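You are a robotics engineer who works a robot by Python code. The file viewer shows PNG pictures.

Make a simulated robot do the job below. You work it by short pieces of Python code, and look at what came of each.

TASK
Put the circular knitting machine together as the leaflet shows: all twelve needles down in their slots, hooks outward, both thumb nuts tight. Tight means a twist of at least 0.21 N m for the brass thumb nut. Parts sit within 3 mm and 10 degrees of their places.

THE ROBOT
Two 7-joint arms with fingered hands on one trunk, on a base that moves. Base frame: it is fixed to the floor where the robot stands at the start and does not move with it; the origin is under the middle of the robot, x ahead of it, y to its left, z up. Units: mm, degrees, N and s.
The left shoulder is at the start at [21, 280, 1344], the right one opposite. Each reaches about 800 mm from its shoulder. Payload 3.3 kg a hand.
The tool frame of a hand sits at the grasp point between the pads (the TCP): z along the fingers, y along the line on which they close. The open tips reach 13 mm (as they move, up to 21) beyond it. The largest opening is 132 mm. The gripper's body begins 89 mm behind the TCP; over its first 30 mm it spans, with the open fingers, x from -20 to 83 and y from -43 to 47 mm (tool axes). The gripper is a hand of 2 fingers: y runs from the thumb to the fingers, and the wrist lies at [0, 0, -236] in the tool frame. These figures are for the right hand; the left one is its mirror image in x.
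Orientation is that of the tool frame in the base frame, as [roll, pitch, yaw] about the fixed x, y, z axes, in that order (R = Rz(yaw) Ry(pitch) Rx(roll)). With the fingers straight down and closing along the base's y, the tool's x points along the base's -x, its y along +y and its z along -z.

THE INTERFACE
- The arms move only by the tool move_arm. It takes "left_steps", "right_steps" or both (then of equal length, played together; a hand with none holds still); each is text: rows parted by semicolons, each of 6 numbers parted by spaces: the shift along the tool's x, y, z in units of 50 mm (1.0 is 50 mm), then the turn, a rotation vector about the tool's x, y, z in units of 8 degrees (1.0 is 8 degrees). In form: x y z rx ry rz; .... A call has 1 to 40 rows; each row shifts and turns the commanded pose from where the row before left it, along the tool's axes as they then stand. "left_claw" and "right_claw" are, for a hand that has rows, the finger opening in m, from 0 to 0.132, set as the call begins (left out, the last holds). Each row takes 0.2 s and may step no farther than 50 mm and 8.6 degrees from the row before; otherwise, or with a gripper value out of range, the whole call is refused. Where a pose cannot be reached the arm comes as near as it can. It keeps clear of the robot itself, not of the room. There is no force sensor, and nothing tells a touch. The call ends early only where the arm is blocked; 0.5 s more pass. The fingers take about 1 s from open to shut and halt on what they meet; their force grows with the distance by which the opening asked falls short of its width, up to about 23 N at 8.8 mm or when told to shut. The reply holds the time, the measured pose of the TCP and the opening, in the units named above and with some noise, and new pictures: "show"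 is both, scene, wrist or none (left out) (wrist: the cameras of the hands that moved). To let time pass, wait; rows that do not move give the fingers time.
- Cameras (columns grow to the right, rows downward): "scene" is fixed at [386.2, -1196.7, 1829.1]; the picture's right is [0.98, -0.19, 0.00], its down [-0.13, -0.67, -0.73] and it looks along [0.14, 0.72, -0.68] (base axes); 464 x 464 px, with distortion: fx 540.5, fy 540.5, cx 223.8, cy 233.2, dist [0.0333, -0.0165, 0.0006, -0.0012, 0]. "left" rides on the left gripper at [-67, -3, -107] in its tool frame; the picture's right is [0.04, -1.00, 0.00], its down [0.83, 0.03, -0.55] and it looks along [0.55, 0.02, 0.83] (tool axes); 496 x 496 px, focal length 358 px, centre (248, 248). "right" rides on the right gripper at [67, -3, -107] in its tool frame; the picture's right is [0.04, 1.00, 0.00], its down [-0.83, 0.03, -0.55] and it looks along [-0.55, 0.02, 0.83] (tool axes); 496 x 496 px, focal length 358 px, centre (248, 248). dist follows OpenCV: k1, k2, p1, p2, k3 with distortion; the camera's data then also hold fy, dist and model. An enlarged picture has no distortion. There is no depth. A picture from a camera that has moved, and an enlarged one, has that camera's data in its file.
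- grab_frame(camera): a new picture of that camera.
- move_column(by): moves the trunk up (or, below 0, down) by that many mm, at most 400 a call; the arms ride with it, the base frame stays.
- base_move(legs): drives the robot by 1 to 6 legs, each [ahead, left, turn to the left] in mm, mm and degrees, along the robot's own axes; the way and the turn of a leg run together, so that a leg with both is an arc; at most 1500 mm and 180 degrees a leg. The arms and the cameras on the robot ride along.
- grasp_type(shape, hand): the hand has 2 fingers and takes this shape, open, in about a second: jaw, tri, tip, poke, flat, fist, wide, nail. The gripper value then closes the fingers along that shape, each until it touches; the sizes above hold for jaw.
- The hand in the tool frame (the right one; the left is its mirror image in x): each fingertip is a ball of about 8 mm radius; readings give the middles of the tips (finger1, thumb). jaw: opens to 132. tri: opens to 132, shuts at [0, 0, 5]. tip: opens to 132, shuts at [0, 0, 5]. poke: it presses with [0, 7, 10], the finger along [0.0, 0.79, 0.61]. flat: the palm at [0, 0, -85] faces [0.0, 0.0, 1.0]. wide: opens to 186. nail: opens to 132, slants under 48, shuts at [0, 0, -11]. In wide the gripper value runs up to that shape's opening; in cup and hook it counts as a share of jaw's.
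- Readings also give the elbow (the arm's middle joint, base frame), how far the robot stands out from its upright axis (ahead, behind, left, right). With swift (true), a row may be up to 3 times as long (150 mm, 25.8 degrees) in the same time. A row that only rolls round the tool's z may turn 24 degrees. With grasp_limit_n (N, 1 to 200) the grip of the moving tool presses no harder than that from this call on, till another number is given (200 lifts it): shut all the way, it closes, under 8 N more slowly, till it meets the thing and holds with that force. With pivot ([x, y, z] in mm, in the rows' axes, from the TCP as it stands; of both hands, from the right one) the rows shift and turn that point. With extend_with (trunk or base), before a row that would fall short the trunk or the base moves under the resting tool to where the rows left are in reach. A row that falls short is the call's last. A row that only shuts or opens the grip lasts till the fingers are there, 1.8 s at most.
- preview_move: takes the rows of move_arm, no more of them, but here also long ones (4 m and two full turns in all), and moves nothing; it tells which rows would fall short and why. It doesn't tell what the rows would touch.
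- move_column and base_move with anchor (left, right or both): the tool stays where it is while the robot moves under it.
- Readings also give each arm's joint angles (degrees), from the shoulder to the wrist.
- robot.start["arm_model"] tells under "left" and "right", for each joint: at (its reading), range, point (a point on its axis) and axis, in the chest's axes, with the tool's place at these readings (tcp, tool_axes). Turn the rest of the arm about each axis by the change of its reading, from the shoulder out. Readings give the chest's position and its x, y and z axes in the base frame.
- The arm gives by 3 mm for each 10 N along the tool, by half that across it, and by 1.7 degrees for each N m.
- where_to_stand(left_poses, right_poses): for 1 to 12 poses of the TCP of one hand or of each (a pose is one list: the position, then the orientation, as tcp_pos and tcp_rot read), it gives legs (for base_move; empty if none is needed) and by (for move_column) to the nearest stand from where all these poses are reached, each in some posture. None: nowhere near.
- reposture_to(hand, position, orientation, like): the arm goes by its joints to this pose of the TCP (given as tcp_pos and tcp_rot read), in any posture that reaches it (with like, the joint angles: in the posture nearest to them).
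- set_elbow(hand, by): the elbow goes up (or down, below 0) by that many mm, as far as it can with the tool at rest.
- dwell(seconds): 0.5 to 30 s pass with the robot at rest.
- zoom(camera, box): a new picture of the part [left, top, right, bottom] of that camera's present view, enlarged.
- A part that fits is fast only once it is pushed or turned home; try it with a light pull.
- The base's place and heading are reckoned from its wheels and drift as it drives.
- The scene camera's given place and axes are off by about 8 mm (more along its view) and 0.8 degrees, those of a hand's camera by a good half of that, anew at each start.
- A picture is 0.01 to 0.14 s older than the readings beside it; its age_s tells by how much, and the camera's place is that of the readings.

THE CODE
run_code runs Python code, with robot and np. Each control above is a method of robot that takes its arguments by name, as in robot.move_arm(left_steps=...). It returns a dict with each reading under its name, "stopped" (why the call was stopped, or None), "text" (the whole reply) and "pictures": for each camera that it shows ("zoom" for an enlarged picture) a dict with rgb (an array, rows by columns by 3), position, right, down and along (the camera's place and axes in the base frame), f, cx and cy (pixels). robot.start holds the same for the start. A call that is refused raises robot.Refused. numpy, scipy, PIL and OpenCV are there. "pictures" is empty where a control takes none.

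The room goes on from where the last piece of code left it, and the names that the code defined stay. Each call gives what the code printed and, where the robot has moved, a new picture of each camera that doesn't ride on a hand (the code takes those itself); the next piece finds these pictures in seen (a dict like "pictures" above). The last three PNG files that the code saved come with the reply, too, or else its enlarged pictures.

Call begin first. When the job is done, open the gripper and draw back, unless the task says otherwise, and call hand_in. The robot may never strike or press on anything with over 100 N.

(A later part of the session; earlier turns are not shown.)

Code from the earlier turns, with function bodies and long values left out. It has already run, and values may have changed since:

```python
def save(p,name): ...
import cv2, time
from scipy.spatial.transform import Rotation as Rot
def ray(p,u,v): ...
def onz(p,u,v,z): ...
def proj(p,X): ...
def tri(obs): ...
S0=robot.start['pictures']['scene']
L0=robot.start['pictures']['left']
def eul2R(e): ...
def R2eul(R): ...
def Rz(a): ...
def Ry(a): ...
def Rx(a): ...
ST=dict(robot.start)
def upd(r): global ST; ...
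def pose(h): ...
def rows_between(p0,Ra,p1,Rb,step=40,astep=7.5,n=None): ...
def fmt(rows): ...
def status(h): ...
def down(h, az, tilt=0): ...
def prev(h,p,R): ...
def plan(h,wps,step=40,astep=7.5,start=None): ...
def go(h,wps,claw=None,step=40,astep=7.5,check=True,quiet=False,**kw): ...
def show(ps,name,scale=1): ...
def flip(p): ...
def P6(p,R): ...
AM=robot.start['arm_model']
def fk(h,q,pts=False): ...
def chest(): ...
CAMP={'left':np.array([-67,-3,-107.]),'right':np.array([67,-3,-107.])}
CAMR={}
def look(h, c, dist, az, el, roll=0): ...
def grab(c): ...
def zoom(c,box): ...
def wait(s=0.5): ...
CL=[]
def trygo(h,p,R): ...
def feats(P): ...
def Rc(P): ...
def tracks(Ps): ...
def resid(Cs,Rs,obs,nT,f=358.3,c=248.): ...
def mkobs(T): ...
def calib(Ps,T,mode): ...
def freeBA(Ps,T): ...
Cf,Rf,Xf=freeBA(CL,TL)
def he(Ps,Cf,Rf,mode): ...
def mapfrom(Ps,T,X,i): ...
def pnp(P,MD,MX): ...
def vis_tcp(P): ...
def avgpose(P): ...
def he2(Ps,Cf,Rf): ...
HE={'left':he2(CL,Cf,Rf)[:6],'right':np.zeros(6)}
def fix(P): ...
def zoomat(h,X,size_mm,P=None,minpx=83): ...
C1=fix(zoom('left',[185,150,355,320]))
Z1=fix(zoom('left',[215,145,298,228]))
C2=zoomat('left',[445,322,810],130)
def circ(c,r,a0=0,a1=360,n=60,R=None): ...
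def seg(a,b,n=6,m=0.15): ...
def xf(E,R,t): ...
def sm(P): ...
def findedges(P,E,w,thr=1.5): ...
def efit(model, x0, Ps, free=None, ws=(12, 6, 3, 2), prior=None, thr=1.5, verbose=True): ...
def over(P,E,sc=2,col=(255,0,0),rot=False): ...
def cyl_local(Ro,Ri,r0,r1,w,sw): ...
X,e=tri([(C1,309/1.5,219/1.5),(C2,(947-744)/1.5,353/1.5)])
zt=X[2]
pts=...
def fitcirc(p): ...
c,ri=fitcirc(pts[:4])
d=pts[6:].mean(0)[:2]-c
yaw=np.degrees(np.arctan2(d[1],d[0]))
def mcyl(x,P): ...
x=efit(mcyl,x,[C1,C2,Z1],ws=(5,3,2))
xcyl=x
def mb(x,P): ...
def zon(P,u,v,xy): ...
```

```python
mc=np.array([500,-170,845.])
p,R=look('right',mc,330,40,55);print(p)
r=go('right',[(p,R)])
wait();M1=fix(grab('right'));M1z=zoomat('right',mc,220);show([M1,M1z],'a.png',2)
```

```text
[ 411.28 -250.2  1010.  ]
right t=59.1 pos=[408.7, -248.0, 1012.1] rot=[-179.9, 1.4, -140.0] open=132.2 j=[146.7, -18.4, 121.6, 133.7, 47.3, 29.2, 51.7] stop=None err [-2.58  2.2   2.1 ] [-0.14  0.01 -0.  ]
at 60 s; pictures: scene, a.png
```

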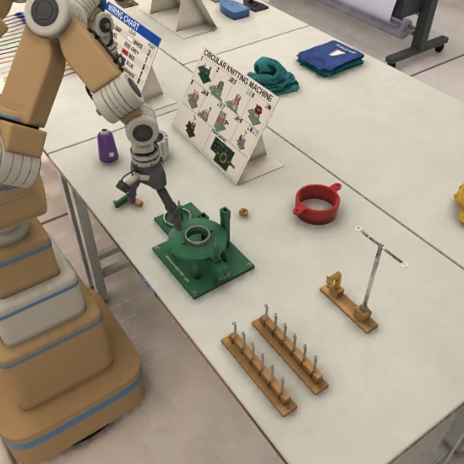

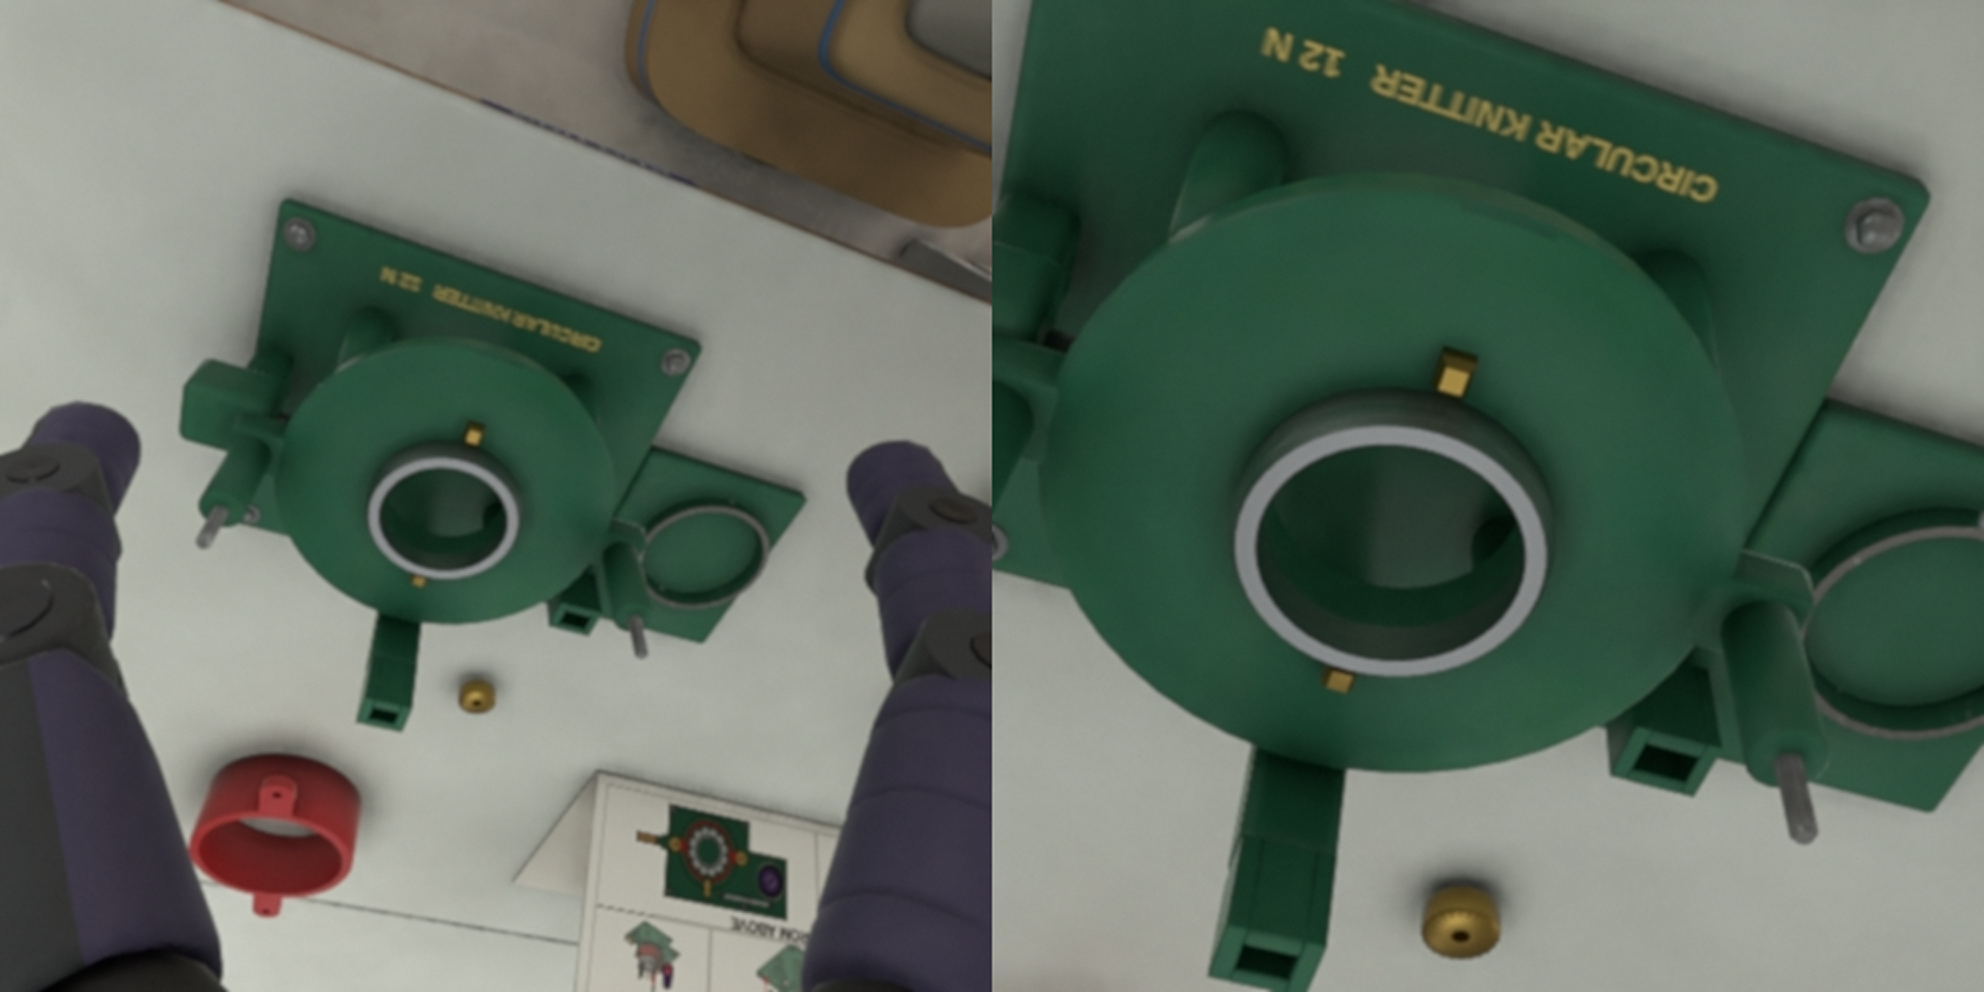

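```python
print('chart',onz(S0,135,116,761),onz(S0,85,70,761))
print(tri([(M1,222,258),(S0,197.5,234)]))
r=go('left',[([150,480,1060],down('left',20,10))])
r=upd(robot.base_move(legs=[[90,0,0]]));print(ST['robot x, y, heading'],r['stopped'],ST['chest position'])
CR=[]
cR=np.array([635,270,860.])
views=[(380,60,45,0),(380,60,45,-35),(380,60,45,35),(380,75,40,10),(360,45,42,-15),(380,62,60,0),(400,60,28,0),(380,70,55,-45),(380,50,55,45),(400,48,32,-25),(400,72,32,25),(320,58,42,0),(450,58,45,0)]
for v in views:
    p,R=look('right',cR,*v)
    r=trygo('right',p,R)
    if r is None: continue
    wait(); P=grab('right'); CR.append(P); print(v,p,P['tp']-p,P['q'])
```

```text
chart [399.56 611.17 761.  ] [ 220.48 1019.19  761.  ]
(array([ 512.35, -185.52,  868.65]), array([2.12, 2.12]))
left t=62.2 pos=[148.2, 478.6, 1059.1] rot=[180.0, -10.1, 20.2] open=132.1 j=[156.2, 58.4, -128.7, 125.7, -82.6, 27.0, 56.3] stop=None err [-1.8 -1.4 -0.9] [ 0.03 -0.09  0.2 ]
[81.2, 35.4, 24.1] None [89.7, 41.3, 1188.3]
  skip right hand would fall short: row 3, 4, 5, 6, 7, 8, 9 (row 3: the arm would meet the robot's body; short by 6.0 mm and 0.0 degrees;
  skip right hand would fall short: row 2, 3, 4, 5, 6, 7, 8, 9 (row 2: the arm would meet the robot's body; short by 11.0 mm and 2.0 degr
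  skip right hand would fall short: row 6, 7, 8, 9 (row 6: the arm would meet the robot's body; short by 17.0 mm and 1.0 degrees; another
  skip right hand would fall short: row 5, 6, 7, 8 (row 5: the arm would meet the robot's body; short by 11.0 mm and 1.0 degrees; another
  skip right hand would fall short: row 2, 3, 4, 5, 6, 7, 8, 9 (row 2: the arm would meet the robot's body; short by 4.0 mm and 0.0 degre
  skip right hand would fall short: row 3, 4, 5, 6, 7, 8, 9, 10 (row 3: the arm would meet the robot's body; short by 16.0 mm and 1.0 deg
  skip right hand would fall short: row 4, 5, 6, 7 (row 4: the arm would meet the robot's body; short by 27.0 mm and 3.0 degrees; another
  skip right hand would fall short: row 3, 4, 5, 6, 7, 8, 9, 10 (row 3: the arm would meet the robot's body; short by 36.0 mm and 7.0 deg
  skip right hand would fall short: row 6, 7, 8, 9, 10 (row 6: the arm would meet the robot's body; short by 34.0 mm and 3.0 degrees; ano
  skip right hand would fall short: row 2, 3, 4, 5, 6, 7, 8 (row 2: the arm would meet the robot's body; short by 6.0 mm and 1.0 degrees;
(400, 72, 32, 25) [ 567.2    46.33 1002.58] [ 0.   -1.13  1.02] [134.4, -11.4, 147.5, 97.3, 68.3, 20.9, 83.5]
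  skip right hand would fall short: row 1, 2, 3 (row 1: the arm would meet the robot's body; short by 18.0 mm and 4.0 degrees; another po
  skip right hand would fall short: row 1, 2, 3, 4 (row 1: the arm would meet the robot's body; short by 6.0 mm and 1.0 degrees; another
at 67 s; pictures: scene
```

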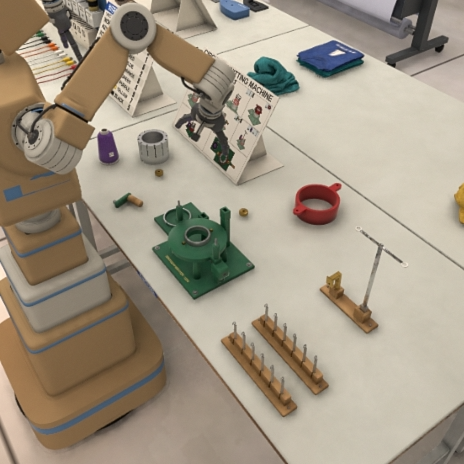

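```python
r=upd(robot.move_column(by=110));print(status('right'),ST['right_elbow'],ST['chest position'])
for v in views:
    p,R=look('right',cR,*v)
    r=trygo('right',p,R)
    if r is None: continue
    wait(); P=grab('right'); CR.append(P); print(v,p,P['tp']-p,P['q'])
```

```text
right t=69.0 pos=[568.2, 45.2, 1112.2] rot=[157.5, 20.0, -130.2] open=132.2 j=[125.6, -17.8, 133.1, 92.2, 83.3, 13.5, 89.3] stop=None [408.8, -51.4, 1445.9] [86.7, 40.7, 1298.1]
  skip right hand would fall short: row 1, 2, 3, 4 (row 1: the arm would meet the robot's body; short by 7.0 mm and 2.0 degrees; another 
  skip right hand would fall short: row 1, 2, 3, 4, 5, 6, 7, 8 (row 1: the arm would meet the robot's body; short by 12.0 mm and 7.0 degr
  skip right hand would fall short: row 2, 3, 4 (row 2: the arm would meet the robot's body; short by 6.0 mm and 1.0 degrees; another pos
  skip right hand would fall short: row 2, 3 (row 2: the arm would meet the robot's body; short by 11.0 mm and 2.0 degrees; another postu
  skip right hand would fall short: row 1, 2, 3, 4, 5 (row 1: the arm would meet the robot's body; short by 29.0 mm and 7.0 degrees; anot
  skip right hand would fall short: row 1, 2, 3, 4, 5 (row 1: the arm would meet the robot's body; short by 23.0 mm and 7.0 degrees; anot
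  skip right hand would fall short: row 1, 2, 3, 4 (row 1: the arm would meet the robot's body; short by 11.0 mm and 2.0 degrees; another
  skip right hand would fall short: row 2, 3, 4, 5, 6, 7, 8, 9, 10 (row 2: the arm would meet the robot's body; short by 9.0 mm and 7.0 d
  skip right hand would fall short: row 3, 4, 5, 6 (row 3: the arm would meet the robot's body; short by 20.0 mm and 7.0 degrees; another
  skip right hand would fall short: row 1, 2, 3, 4, 5, 6 (row 1: the arm would meet the robot's body; short by 24.0 mm and 7.0 degrees; a
(400, 72, 32, 25) [ 567.2    46.33 1002.58] [ 0.   -1.13 -0.18] [113.4, -15.0, 141.0, 91.8, 70.8, 5.3, 80.3]
  skip right hand would fall short: row 1, 2, 3 (row 1: the arm would meet the robot's body; short by 19.0 mm and 4.0 degrees; another po
  skip right hand would fall short: row 1, 2, 3, 4 (row 1: the arm would meet the robot's body; short by 14.0 mm and 3.0 degrees; another
at 71 s; pictures: scene
```

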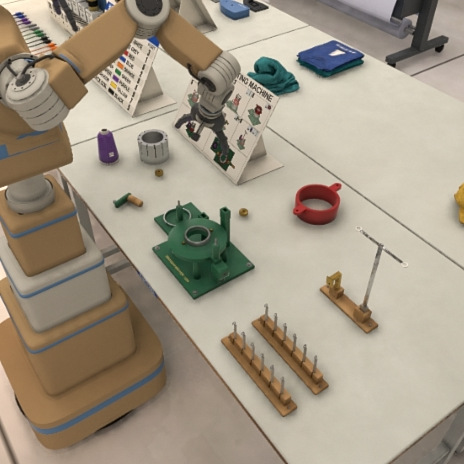

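```python
print(ST['right_elbow'])
r=upd(robot.set_elbow(hand='right',by=-80));print(status('right'),ST['right_elbow'],r['text'][:200])
for v in views:
    p,R=look('right',cR,*v)
    r=trygo('right',p,R)
    if r is None: continue
    wait(); P=grab('right'); CR.append(P); print(v,p,P['tp']-p,P['q'])
```

```text
[440.4, -49.1, 1391.7]
right t=72.2 pos=[567.4, 45.0, 1002.5] rot=[157.8, 20.0, -129.7] open=132.2 j=[110.2, -18.2, 133.7, 90.3, 77.4, 1.5, 82.9] stop=None [435.5, -37.1, 1375.5] clock: 72.2
left_tcp_pos: [231.6, 514.3, 1169.8]
left_tcp_rot: [180.0, -10.1, 20.1]
left_opening: 132.1
left_shape: jaw
left_fingertips: [[0.0, 73.8, 5.0], [-0.2, -75.4, 5.0]]
left_joint angles: [152.
  skip right hand would fall short: row 1, 2, 3, 4 (row 1: the arm would meet the robot's body; short by 18.0 mm and 5.0 degrees; another
  skip right hand would fall short: row 2, 3, 4, 5, 6, 7, 8 (row 2: the arm would meet the robot's body; short by 10.0 mm and 7.0 degrees
  skip right hand would fall short: row 2, 3, 4 (row 2: the arm would meet the robot's body; short by 4.0 mm and 1.0 degrees; another pos
  skip right hand would fall short: row 2, 3 (row 2: the arm would meet the robot's body; short by 5.0 mm and 2.0 degrees; another postur
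  skip right hand would fall short: row 1, 2, 3, 4, 5 (row 1: the arm would meet the robot's body; short by 21.0 mm and 6.0 degrees; anot
  skip right hand would fall short: row 1, 2, 3, 4, 5 (row 1: the arm would meet the robot's body; short by 3.0 mm and 1.0 degrees; anoth
  skip right hand would fall short: row 1, 2, 3 (row 1: the arm would meet the robot's body; short by 17.0 mm and 7.0 degrees; another po
  skip right hand would fall short: row 2, 3, 4, 5, 6, 7, 8, 9, 10 (row 2: the arm would meet the robot's body; short by 10.0 mm and 6.0 
  skip right hand would fall short: row 3, 4, 5, 6, 7 (row 3: the arm would meet the robot's body; short by 14.0 mm and 5.0 degrees; anot
  skip right hand would fall short: row 1, 2, 3, 4, 5, 6 (row 1: the arm would meet the robot's body; short by 15.0 mm and 7.0 degrees; a
(400, 72, 32, 25) [ 567.2    46.33 1002.58] [0.8  0.37 0.32] [110.2, -18.4, 133.9, 90.1, 77.2, 1.5, 83.2]
  skip right hand would fall short: row 1, 2, 3 (row 1: the arm would meet the robot's body; short by 30.0 mm and 7.0 degrees; another po
  skip right hand would fall short: row 1, 2, 3, 4 (row 1: the arm would meet the robot's body; short by 22.0 mm and 5.0 degrees; another
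at 73 s; pictures: scene
```

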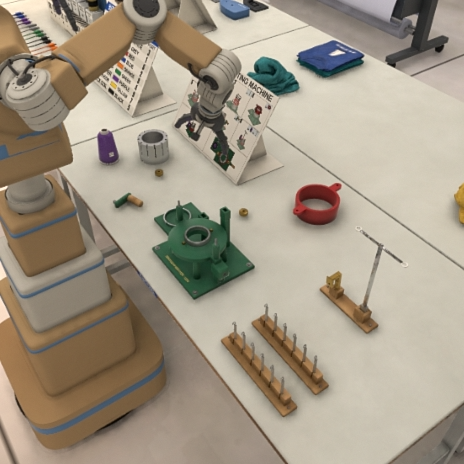

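```python
def fkJ(h,q):
    m=AM[h];R=np.eye(3);t=np.zeros(3);P=[];A=[]
    for i in range(7):
        a=np.array(m['axis'][i]);a=a/np.linalg.norm(a);p=np.array(m['point'][i]);P.append(R@p+t);A.append(R@a)
        th=np.radians(q[i]-m['at'][i]);K=np.array([[0,-a[2],a[1]],[a[2],0,-a[0]],[-a[1],a[0],0]]);Ri=np.eye(3)+np.sin(th)*K+(1-np.cos(th))*K@K
        t=R@(p-Ri@p)+t;R=R@Ri
    p=R@np.array(m['tcp'])+t;P=np.array(P);A=np.array(A)
    return p,R@np.array(m['tool_axes']).T,np.vstack([np.cross(A,p-P).T,A.T*200]),P
def ik(h,p,R,q0,fixj=None,ch=None,it=60):
    c,A=ch if ch is not None else chest();pc=A@(np.array(p)-c);Rc_=A@R;q=np.array(q0,float);lim=np.array(AM[h]['range'])
    for _ in range(it):
        p1,R1,J,P=fkJ(h,q);e=np.r_[pc-p1,200*Rot.from_matrix(Rc_@R1.T).as_rotvec()]
        if np.linalg.norm(e)<0.3: return q,P@A+c
        if fixj is not None: J[:,fixj]=0
        dq=np.degrees(J.T@np.linalg.solve(J@J.T+100*np.eye(6),e));dq*=min(1,25/np.abs(dq).max());q=q+dq
        q[6]=(q[6]+180)%360-180;q[:6]=np.clip(q[:6],lim[:6,0],lim[:6,1])
    return None,None
def family(h,p,R,ch=None):
    sg=1 if h=='right' else -1;out=[]
    for j3 in range(30,146,12):
        q,P=ik(h,p,R,[110,20,sg*j3,90,sg*40,10,0],2,ch)
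        if q is not None: out.append((q,P))
    return out
p,R=look('right',cR,380,60,45,0)
for q,P in family('right',p,R): print(q.round(),P[3].round())
print()
for q,P in family('right',[512,-185,980],down('right',24)): print(q.round(),P[3].round())
```

```text
[105. -22. 114. 122.  68.   2.  82.] [ 428.  -19. 1361.]
[114. -18. 126. 123.  55.   5.  80.] [ 430.  -39. 1398.]
[122. -11. 138. 124.  41.   6.  78.] [ 434.  -70. 1433.]
at 73 s; pictures: none, as the robot has not moved
```

```python
def family(h,p,R,ch=None,j3s=range(-144,146,16)):
    out=[]
    for j3 in j3s:
        for q0 in ([110,20,j3,90,np.sign(j3)*40,10,0],[60,40,j3,90,np.sign(j3)*40,60,0],[120,70,j3,90,np.sign(j3)*40,10,120]):
            q,P=ik(h,p,R,q0,2,ch)
            if q is not None: out.append((q,P));break
    return out
for q,P in family('right',p,R): print(q.round(),P[3].round())
print()
for q,P in family('right',[512,-185,980],down('right',24)): print(q.round(),P[3].round())
```

```text
[ 126.    3. -144.   94.  -29.   22.   57.] [ 442. -104. 1449.]
[ 118.   10. -128.   92.  -48.   18.   47.] [ 467. -126. 1418.]
[ 109.   14. -112.   89.  -64.   11.   40.] [ 485. -139. 1381.]
[100.  16. -96.  85. -77.   3.  34.] [ 494. -142. 1343.]

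[ 125.   54. -144.  123.  -59.    4.   60.] [ 453. -349. 1386.]
[ 115.   60. -128.  122.  -70.    2.   58.] [ 453. -364. 1355.]
[ 104.   63. -112.  121.  -78.    0.   57.] [ 453. -372. 1327.]
[104. -23. 112. 122.  70.   2.  83.] [ 427.  -17. 1355.]
[115. -17. 128. 123.  53.   5.  80.] [ 431.  -43. 1404.]
[125.  -7. 144. 124.  33.   7.  76.] [ 436.  -90. 1448.]
at 73 s; pictures: none, as the robot has not moved
```

```python
r=go('right',[([540,-100,1100],down('right',30,10)),([420,-420,1180],down('right',24,10))])
for q,P in family('right',[420,-400,1180],down('right',24,10)): print(q.round(),P[3].round())
```

```text
NOT MOVED: right hand would fall short: row 2, 4 (row 2: the arm would meet the robot's body; short by 22.0 mm and 4.0 degrees; another posture of the arm reaches the last pose; with extend_with the robot looks for a place from which the rows are in reach)
right fingertips at the last pose, as now bent (base frame): [[388.0, -350.0, 1177.0], [448.0, -486.0, 1177.0]]
[134.  14.  64. 127.  81.  36.  28.] [ 424. -217. 1502.]
[154.   7.  80. 128.  51.  39.  25.] [ 352. -215. 1557.]
at 73 s; pictures: scene
```

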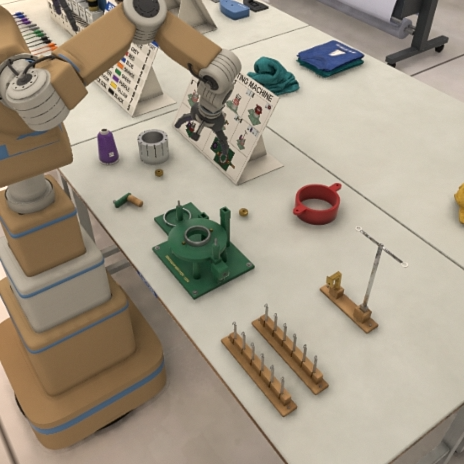

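```python
r=go('right',[([600,-150,1060],None)])
r=go('right',[([520,-380,1130],down('right',24,25))])
for q,P in family('right',[540,-250,1130],down('right',40,40)): print(q.round(),P[3].round())
```

```text
right t=75.6 pos=[597.3, -149.6, 1061.0] rot=[157.8, 19.8, -130.2] open=132.2 j=[123.6, 13.2, 130.8, 91.5, 74.0, 28.2, 60.3] stop=None err [-2.7  0.4  1. ] [-0.15  0.13 -0.5 ]
right t=77.5 pos=[522.3, -382.0, 1130.0] rot=[179.8, 24.9, -155.8] open=132.2 j=[145.9, 19.1, 90.3, 124.0, 64.8, 18.0, 32.7] stop=None err [ 2.3 -2.   0. ] [0.12 0.17 0.28]
[109. 112. -80. 138. -74.   8.  15.] [ 253. -498. 1279.]
[ 79. 116. -64. 138. -57.   7.  15.] [ 232. -500. 1332.]
[-64.  69.  96. 138. -77.   8.  15.] [ 258. -497. 1269.]
[163.  22. 112. 138.  48.   7.  15.] [ 345. -296. 1545.]
at 77 s; pictures: scene
```

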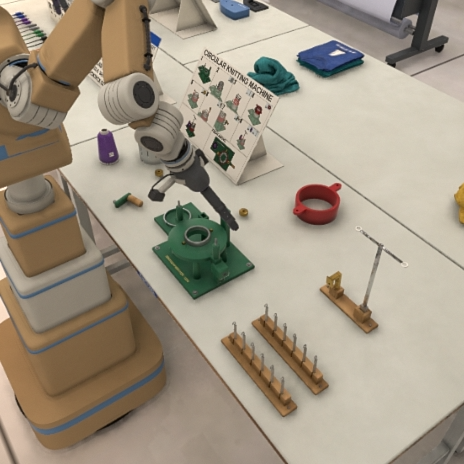

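```python
p=np.array([590,-200,1130.]);R=down('right',35,22)
F=family('right',p,R)
for q,P in F: print(q.round(),P[3].round())
like=[q for q,P in F if q[2]<-60][0]
try:
    r=upd(robot.reposture_to(hand='right',position=[float(x) for x in p],orientation=[float(x) for x in R2eul(R)],like=[float(x) for x in like]));print(status('right'),ST['right_elbow'])
except robot.Refused as e: print(e)
```

```text
[ 159.   70. -144.  122.  -72.   10.   35.] [ 378. -430. 1397.]
[ 147.   74. -128.  121.  -79.    9.   35.] [ 387. -431. 1376.]
[ -7. 131.   0. 124. -39.  15.  41.] [ 348. -389. 1487.]
[135.  -9. 112. 122.  67.  11.  59.] [ 402. -105. 1496.]
[148.  -2. 128. 123.  46.  14.  56.] [ 376. -152. 1535.]
[159.  10. 144. 124.  22.  16.  52.] [ 352. -222. 1556.]
it found no way there; nothing moved
at 77 s; pictures: scene
```

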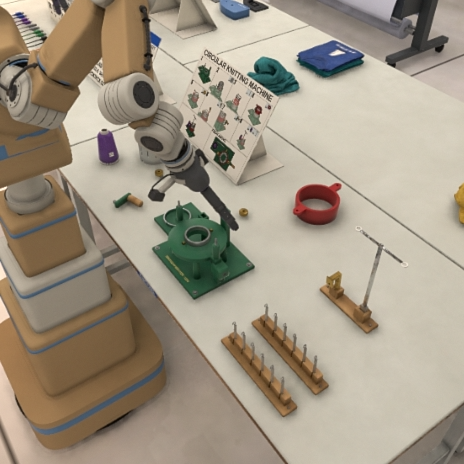

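```python
def fkb(h,q):
    c,A=chest();p,R,J,P=fkJ(h,q);return c+A.T@p,A.T@R,P@A+c
q0=np.array(ST['right_joint angles']);qa=np.array([110,45,90,35,10,10,20.]);qb=np.array([110,55,-90,35,-10,10,20.]);qc=np.array([135,55,-125,110,-65,10,45.])
for a,b in((q0,qa),(qa,qb),(qb,qc)):
    for t in np.linspace(0,1,5):
        p,R,P=fkb('right',a+(b-a)*t);print(p.round(),R[:,2],P[3].round())
    print()
```

```text
[ 518. -381. 1132.] [ 0.39  0.18 -0.91] [ 399. -260. 1519.]
[ 535. -543. 1131.] [ 0.26 -0.23 -0.94] [ 431. -278. 1482.]
[ 578. -675. 1183.] [ 0.22 -0.59 -0.78] [ 452. -299. 1441.]
[ 651. -753. 1262.] [ 0.29 -0.83 -0.49] [ 463. -321. 1401.]
[ 741. -761. 1339.] [ 0.45 -0.88 -0.16] [ 463. -346. 1363.]

[ 741. -761. 1339.] [ 0.45 -0.88 -0.16] [ 463. -346. 1363.]
[ 666. -752. 1596.] [ 0.28 -0.86  0.44] [ 455. -352. 1380.]
[ 710. -571. 1758.] [ 0.39 -0.42  0.82] [ 455. -347. 1390.]
[ 842. -368. 1708.] [0.7  0.07 0.71] [ 461. -339. 1384.]
[ 952. -300. 1473.] [0.96 0.24 0.17] [ 466. -341. 1364.]

[ 952. -300. 1473.] [0.96 0.24 0.17] [ 466. -341. 1364.]
[ 913. -157. 1417.] [ 0.86  0.5  -0.1 ] [ 460. -344. 1379.]
[ 834.  -70. 1325.] [ 0.68  0.6  -0.41] [ 453. -347. 1393.]
[ 734.  -54. 1222.] [ 0.48  0.51 -0.71] [ 444. -352. 1407.]
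[ 632. -105. 1137.] [ 0.31  0.26 -0.92] [ 434. -358. 1419.]
at 77 s; pictures: none, as the robot has not moved
```

```python
def repost(h,q,p=None,R=None):
    if p is None: p,R,_=fkb(h,q)
    try:
        r=upd(robot.reposture_to(hand=h,position=[float(x) for x in p],orientation=[float(x) for x in R2eul(R)],like=[float(x) for x in q]));print(status(h),ST[h+'_elbow']);return r
    except robot.Refused as e: print('REFUSED',e)
qa=np.array([105,50,90,22,0,-15,20.]);qb=np.array([105,50,-90,22,0,-15,20.])
for t in np.linspace(0,1,5):
    p,R,P=fkb('right',qa+(qb-qa)*t);print(p.round(),R[:,2],P[3].round())
r=repost('right',qa)
if r: r=repost('right',qb)
if r: r=repost('right',qc)
```

```text
[ 846. -680. 1403.] [ 0.82 -0.56  0.14] [ 456. -366. 1342.]
[ 841. -656. 1501.] [ 0.81 -0.53  0.23] [ 455. -361. 1363.]
[ 871. -577. 1556.] [ 0.84 -0.46  0.28] [ 461. -344. 1375.]
[ 919. -491. 1537.] [ 0.89 -0.38  0.26] [ 471. -325. 1371.]
[ 957. -447. 1454.] [ 0.92 -0.34  0.19] [ 480. -316. 1353.]
REFUSED it found no way there; nothing moved
at 77 s; pictures: scene
```

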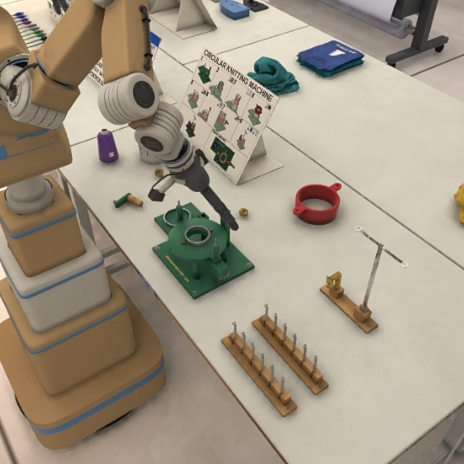

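```python
q0=np.array(ST['right_joint angles'])
for t in (0.33,0.66,1):
    r=repost('right',q0+(qa-q0)*t)
    if not r: break
```

```text
right t=79.0 pos=[576.5, -630.0, 1164.6] rot=[-144.9, -2.4, -141.5] open=132.3 j=[130.9, 28.9, 87.9, 91.1, 46.5, 5.8, 29.3] stop=None [448.2, -289.5, 1457.5]
right t=80.4 pos=[701.5, -749.6, 1294.7] rot=[-113.8, -31.1, -134.0] open=132.3 j=[118.9, 38.7, 88.1, 58.3, 23.7, -5.2, 25.1] stop=None [465.8, -328.0, 1401.6]
right t=81.8 pos=[846.4, -680.3, 1401.8] rot=[-75.8, -57.1, -136.4] open=132.3 j=[108.6, 46.3, 94.9, 29.7, 1.1, -18.6, 11.6] stop=None [466.5, -349.6, 1351.2]
at 82 s; pictures: scene
```

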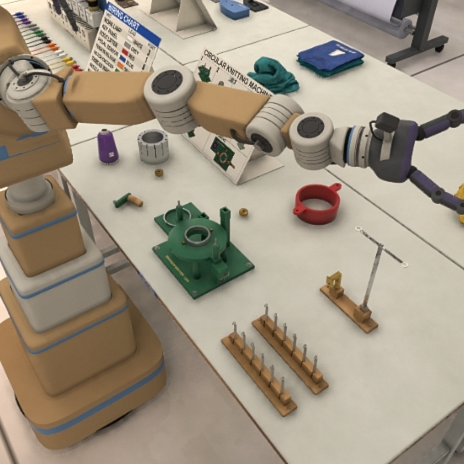

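```python
def jgo(h,q1,n):
    q0=np.array(ST[h+'_joint angles'])
    for t in np.linspace(0,1,n+1)[1:]:
        r=repost(h,q0+(np.array(q1)-q0)*t)
        if not r: return None
    return r
qb=np.array([105,50,-90,32,0,-18,20.])
r=jgo('right',qb,3)
if r: r=jgo('right',qc,3)
```

```text
right t=84.3 pos=[813.3, -641.6, 1578.3] rot=[52.8, -57.5, 87.8] open=132.3 j=[105.6, 46.1, 34.0, 35.4, 1.5, -21.4, 14.4] stop=None [465.6, -341.2, 1371.1]
right t=86.5 pos=[882.9, -475.7, 1622.3] rot=[67.1, -0.3, 67.3] open=132.3 j=[104.1, 49.8, -28.1, 36.3, 0.7, -21.5, 18.6] stop=None [469.4, -333.9, 1369.8]
right t=88.5 pos=[968.0, -373.0, 1462.2] rot=[66.4, 59.3, 56.2] open=132.3 j=[107.1, 52.3, -93.0, 37.0, -0.7, -20.6, 21.8] stop=None [476.9, -329.0, 1352.9]
right t=90.5 pos=[929.0, -158.6, 1392.9] rot=[109.0, 70.7, 124.8] open=132.3 j=[113.3, 54.6, -96.6, 63.6, -24.5, -13.3, 26.2] stop=None [465.9, -342.1, 1367.8]
right t=91.8 pos=[798.0, -59.8, 1261.3] rot=[160.5, 53.8, -167.9] open=132.3 j=[122.7, 55.3, -107.7, 86.7, -47.3, -2.4, 36.1] stop=None [454.5, -349.3, 1393.3]
right t=93.0 pos=[632.2, -105.0, 1136.8] rot=[177.0, 23.5, -147.9] open=132.3 j=[132.4, 56.6, -119.6, 111.4, -68.5, 8.5, 45.7] stop=None [438.3, -362.6, 1410.1]
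at 93 s; pictures: scene
```

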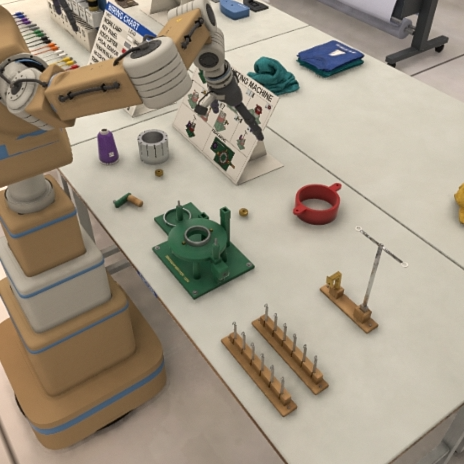

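```python
CR=[]
r=go('right',[([550,-20,1060],down('right',50,15))])
for v in views:
    p,R=look('right',cR,*v)
    r=trygo('right',p,R)
    if r is None: continue
    wait(); P=grab('right'); CR.append(P); print(v,p,P['tp']-p,P['q'])
show([P['rgb'] for P in CR[:4]],'a.png')
```

```text
right t=94.8 pos=[549.7, -21.0, 1061.0] rot=[179.6, 14.7, -129.9] open=132.3 j=[120.5, 39.7, -118.2, 118.2, -62.3, 5.1, 50.8] stop=None err [-0.3 -1.   1. ] [0.02 0.49 0.2 ]
(380, 60, 45, 0) [ 548.93  109.87 1037.07] [ 0.97  2.33 -0.27] [112.2, 12.8, -116.8, 90.8, -59.1, 12.8, 43.0]
(380, 60, 45, -35) [ 550.74  109.26 1037.39] [-1.54 -1.56 -0.69] [117.9, 1.6, -123.1, 102.2, -61.9, -3.1, 34.0]
(380, 60, 45, 35) [ 547.59  111.17 1037.58] [-0.29  0.43 -0.08] [103.5, 25.2, -109.2, 85.3, -54.3, 23.1, 57.9]
(380, 75, 40, 10) [ 588.97   78.99 1020.63] [-0.57  0.21 -0.03] [107.9, 24.5, -119.7, 85.3, -50.5, 19.4, 22.6]
(360, 45, 42, -15) [ 514.87  141.5  1013.98] [ 0.43 -1.3  -0.58] [110.5, -0.7, -116.2, 93.9, -65.3, 0.9, 60.8]
  skip right hand would fall short: row 3 (row 3: the arm would meet the robot's body; short by 14.0 mm and 3.0 degrees; another posture 
(400, 60, 28, 0) [518.58  56.39 985.59] [-0.88 -1.49 -0.39] [104.9, 34.3, -121.2, 123.2, -44.4, -23.6, 44.4]
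(380, 70, 55, -45) [ 591.93  128.71 1066.37] [1.07 3.09 0.53] [119.2, -4.0, -125.7, 83.9, -62.7, 8.5, 1.9]
(380, 50, 55, 45) [ 542.81  154.99 1066.59] [ 1.29 -0.29 -1.29] [100.0, 14.4, -96.3, 66.3, -70.7, 26.8, 69.2]
(400, 48, 32, -25) [ 484.09   91.41 1002.43] [-0.69 -0.71  0.67] [110.0, -0.3, -117.6, 121.7, -73.1, -22.9, 78.6]
(400, 72, 32, 25) [ 567.2    46.33 1002.58] [ 0.   -1.73  0.62] [101.3, 41.9, -114.9, 96.6, -43.3, 16.4, 28.9]
(320, 58, 42, 0) [561.1  143.85 987.19] [-0.4   2.75  0.61] [103.6, 8.1, -117.4, 81.6, -55.1, 7.0, 42.0]
(450, 58, 45, 0) [ 518.5    70.16 1086.55] [ 0.6  -0.36 -2.55] [118.9, 21.7, -110.4, 106.6, -65.6, 13.4, 51.9]
at 123 s; pictures: scene, a.png
```

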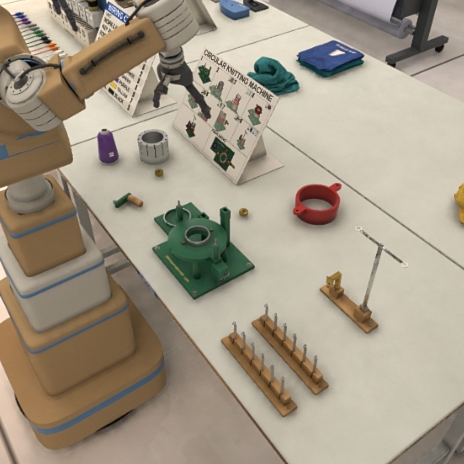

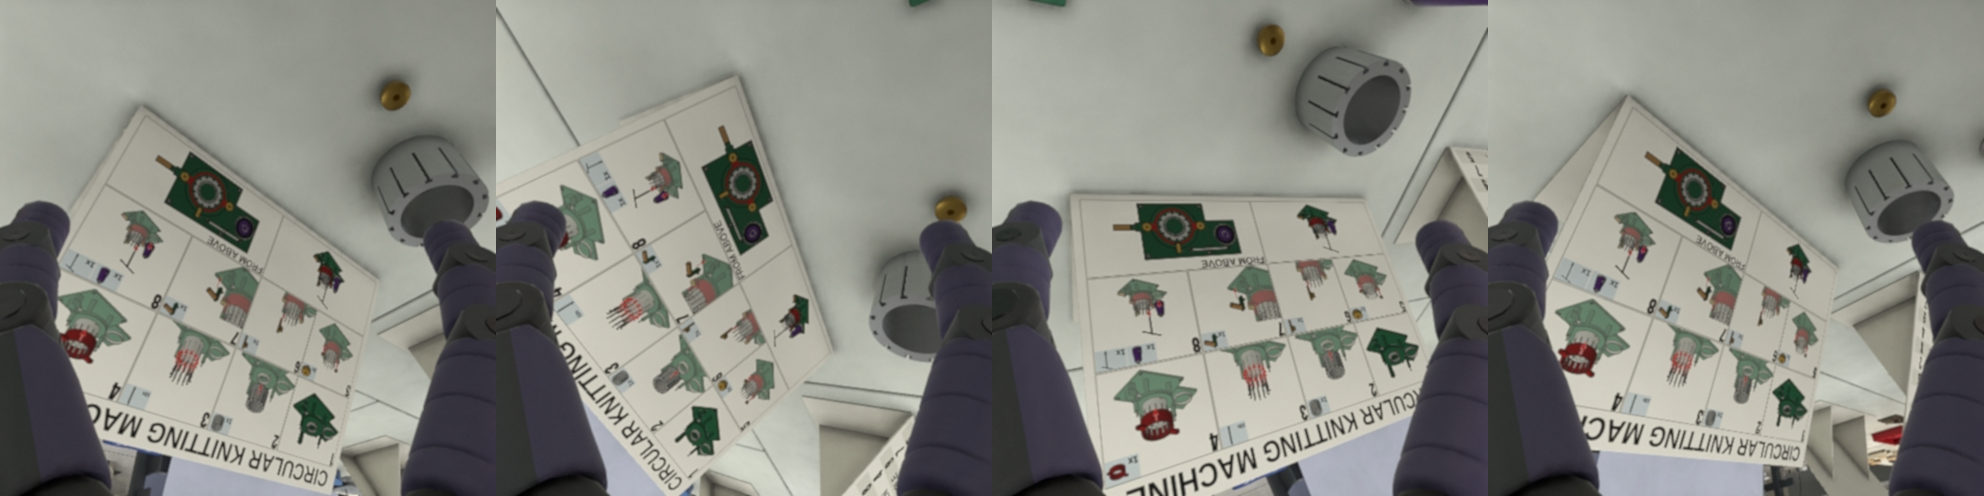

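```python
Mx=np.diag([-1,1,1.])
Rs=[P['tR'].T@Rc(P) for P in CR]+[Mx@P['tR'].T@Rc(P)@Mx for P in CL]
CAMR['right']=Rot.from_matrix(Rs).mean().as_matrix();CAMR['left']=Mx@CAMR['right']@Mx
print(CAMR['right'],np.mean([P['tR'].T@(P['position']-P['tp']) for P in CR],0),np.mean([P['tR'].T@(P['position']-P['tp']) for P in CL],0))
print(np.degrees(Rot.from_matrix([CAMR['right'].T@r for r in Rs]).as_rotvec()).std(0))
TR=tracks(CR);print(len(TR))
CfR,RfR,XfR=freeBA(CR,TR)
HE['right']=he2(CR,CfR,RfR)[:6];HE['left']=he2(CL,Cf,Rf)[:6]
```

```text
[[ 0.04 -0.83 -0.55]
 [ 1.    0.03  0.02]
 [ 0.   -0.55  0.83]] [  66.01   -3.36 -106.02] [ -65.98   -2.49 -108.09]
[0.09 0.07 0.08]
922
free median 0.15713048222905218
[-2.11  0.15 -2.23  0.32  0.58 -0.5   0.39 -2.8   1.88 -1.85  2.95  2.1   0.32] sd [0.25 0.26 1.56 0.03 0.03 0.06 0.58 1.   1.08 0.04 0.04 0.05 0.37]
[0.41 0.39 0.27 0.05 0.03 0.03]
[-4.65  2.57 -2.47 -0.07 -0.08  0.36  0.53 -3.45  3.21 -0.97  1.09 -1.13  0.06] sd [0.32 0.38 1.86 0.03 0.04 0.09 1.3  0.47 1.29 0.06 0.03 0.08 0.47]
[0.45 0.33 0.39 0.03 0.05 0.04]
at 123 s; pictures: none, as the robot has not moved
```

```python
r=go('right',[([560,-20,1000],down('right',45,0))])
def claw(h,w,n=6,**kw):
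    return upd(robot.move_arm(**{h+'_steps':fmt([np.zeros(6)]*n),h+'_claw':w/1000},**kw))
def toolcam(P):
    # same picture, with the camera given in the tool frame
    raw=P.get('raw',P);h=raw['h'];x=HE[h];Q={k:v for k,v in P.items() if k not in('h','raw')}
    Q['position']=CAMP[h]+CAMR[h]@x[:3];Q['right'],Q['down'],Q['along']=(CAMR[h]@Rot.from_rotvec(np.radians(x[3:6])).as_matrix()).T;return Q
def ball(P,c,r,n=40):
    d=np.array(c)-P['position'];L=np.linalg.norm(d);d/=L;a=np.cross(d,P['right']);a/=np.linalg.norm(a)
    return circ(np.array(c)-d*r*r/L,r*np.sqrt(1-r*r/L/L),n=n,R=np.c_[np.cross(a,d),a,d])
FT={}
ims=[]
for w in (40,20,5,0):
    claw('right',w);Z=toolcam(zoom('right',[150,130,350,330]));ft=np.array(ST['right_fingertips']);FT['right',w]=(Z,ft);print(w,ST['right_opening'],ft.ravel())
    ims.append(over(Z,np.vstack([ball(Z,f,8) for f in ft]),1))
show(ims,'a.png')
```

```text
right t=124.0 pos=[560.4, -20.4, 1001.1] rot=[180.0, 0.2, -134.7] open=132.3 j=[109.3, 27.2, -119.4, 96.5, -67.8, 14.3, 46.1] stop=None err [ 0.4 -0.4  1.1] [ 0.14 -0.14  0.3 ]
40 38.7 [ -0.2  27.5   4.7  -0.2 -29.5   5.3]
20 19.7 [  0.3  18.4   6.5   0.  -18.9   4.8]
5 3.8 [ -0.5   9.1   4.2  -0.3 -11.3   5.4]
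0 0.1 [ 0.   6.5  6.2 -0.3 -3.9  4.2]
at 132 s; pictures: scene, a.png
```

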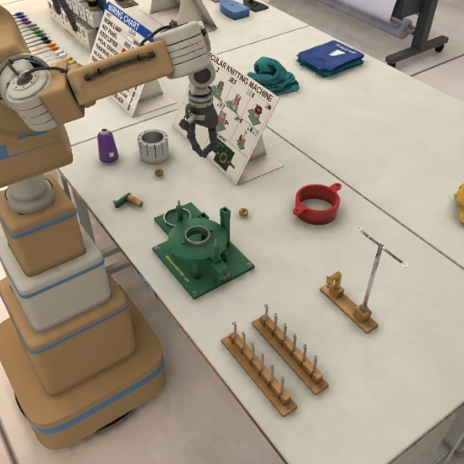

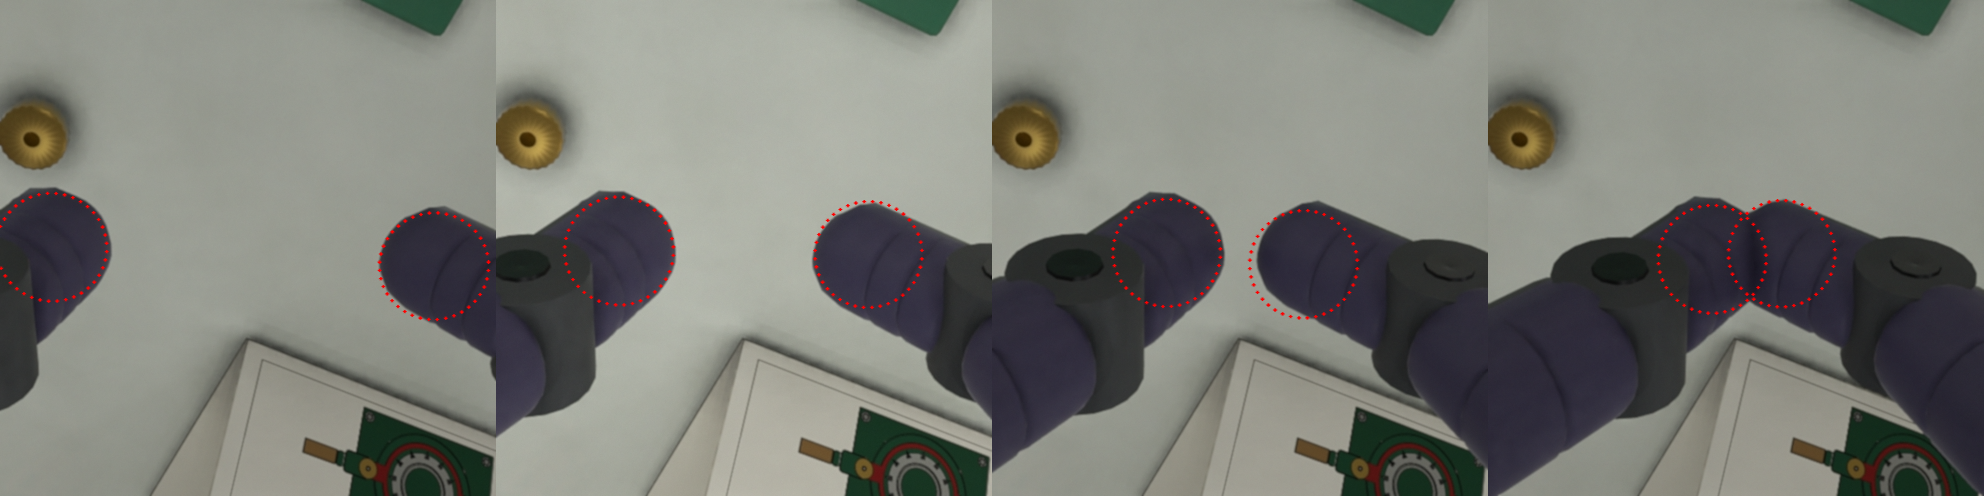

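```python
r=go('right',[([450,-130,1050],down('right',35,5))],claw=0.132)
r=upd(robot.base_move(legs=[[-10,-335,0]]));print(ST['robot x, y, heading'],r['stopped'],ST['chest position']);print(status('left'));print(status('right'))
wait();P=fix(grab('right'));show(P,'a.png',2)
```

```text
right t=134.2 pos=[451.6, -130.2, 1051.6] rot=[179.8, 4.4, -144.9] open=131.0 j=[145.0, 40.8, -146.5, 143.9, -50.1, 7.8, 76.0] stop=None err [ 1.6 -0.2  1.6] [-0.18  0.61  0.12]
[205.0, -276.6, 23.4] None [211.3, -274.6, 1297.6]
left t=136.8 pos=[359.0, 200.7, 1169.6] rot=[179.9, -10.1, 19.7] open=132.1 j=[152.7, 58.4, -126.2, 124.5, -83.9, 26.6, 55.7] stop=None
right t=136.8 pos=[575.9, -446.2, 1051.5] rot=[179.9, 4.7, -145.2] open=131.0 j=[144.9, 40.8, -146.4, 144.4, -50.2, 7.2, 76.4] stop=None
at 137 s; pictures: scene, a.png
```

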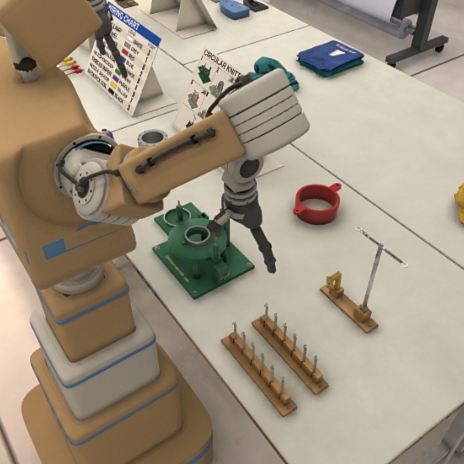

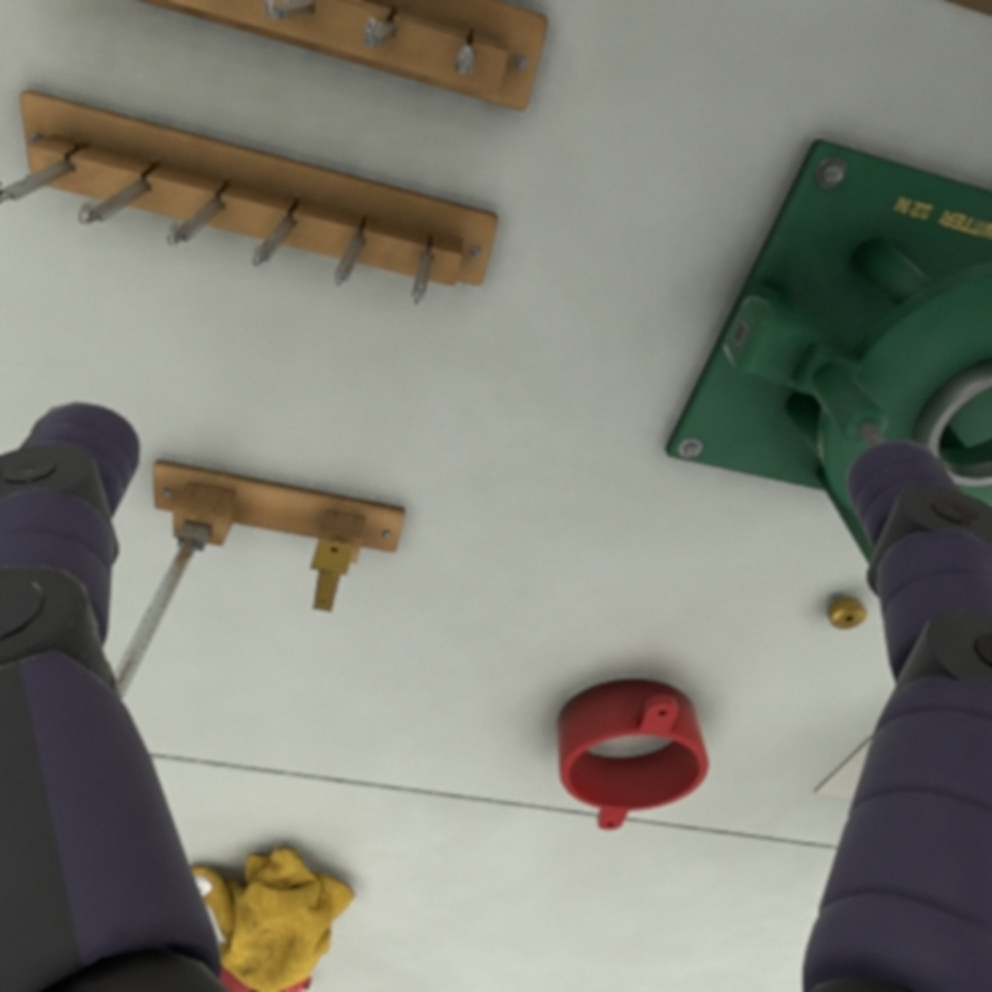

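```python
r=go('right',[([600,-520,1030],down('right',24,0))])
mc=np.array([512,-185,865.])
MV=[]
r=go('left',[([430,0,1080],down('left',0,5))])
for v in [(300,15,55,0),(300,-45,55,0),(300,-85,55,0)]:
    p,R=look('left',mc,*v);print(p)
    r=trygo('left',p,R)
    if r is None: continue
    wait();P=grab('left');MV.append((fix(P),zoomat('left',mc,130,P)));print(status('left'))
show([m[0] for m in MV],'a.png',1.33);show([m[1] for m in MV],'b.png',1.33)
```

```text
right t=138.5 pos=[600.4, -519.7, 1029.1] rot=[179.7, 0.3, -156.0] open=131.0 j=[138.2, 62.9, -140.6, 136.3, -71.1, 9.1, 65.1] stop=None err [ 0.4  0.3 -0.9] [ 0.4  -0.15  0.  ]
left t=140.3 pos=[429.5, -0.3, 1078.1] rot=[-179.8, -4.7, 0.1] open=132.1 j=[127.5, 22.1, -114.0, 128.5, -61.2, 16.4, 81.4] stop=None err [-0.5 -0.3 -1.9] [0.2  0.3  0.12]
[ 412.05 -208.01 1005.3 ]
  skip left hand would fall short: row 6 (row 6: the arm would meet the robot's body; short by 23.0 mm and 2.0 degrees; the last pose is 
[ 442.09 -109.95 1005.3 ]
left t=143.5 pos=[442.2, -110.6, 1007.4] rot=[-180.0, -1.9, -44.9] open=132.1 j=[116.3, -1.3, -114.9, 116.4, -55.0, 11.0, 47.7] stop=None
[ 506.69  -82.57 1005.3 ]
left t=145.8 pos=[507.3, -80.6, 1005.5] rot=[179.9, -1.3, -85.3] open=132.1 j=[117.7, -3.8, -125.1, 99.0, -48.2, 21.6, -6.2] stop=None
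at 146 s; pictures: scene, a.png, b.png
```

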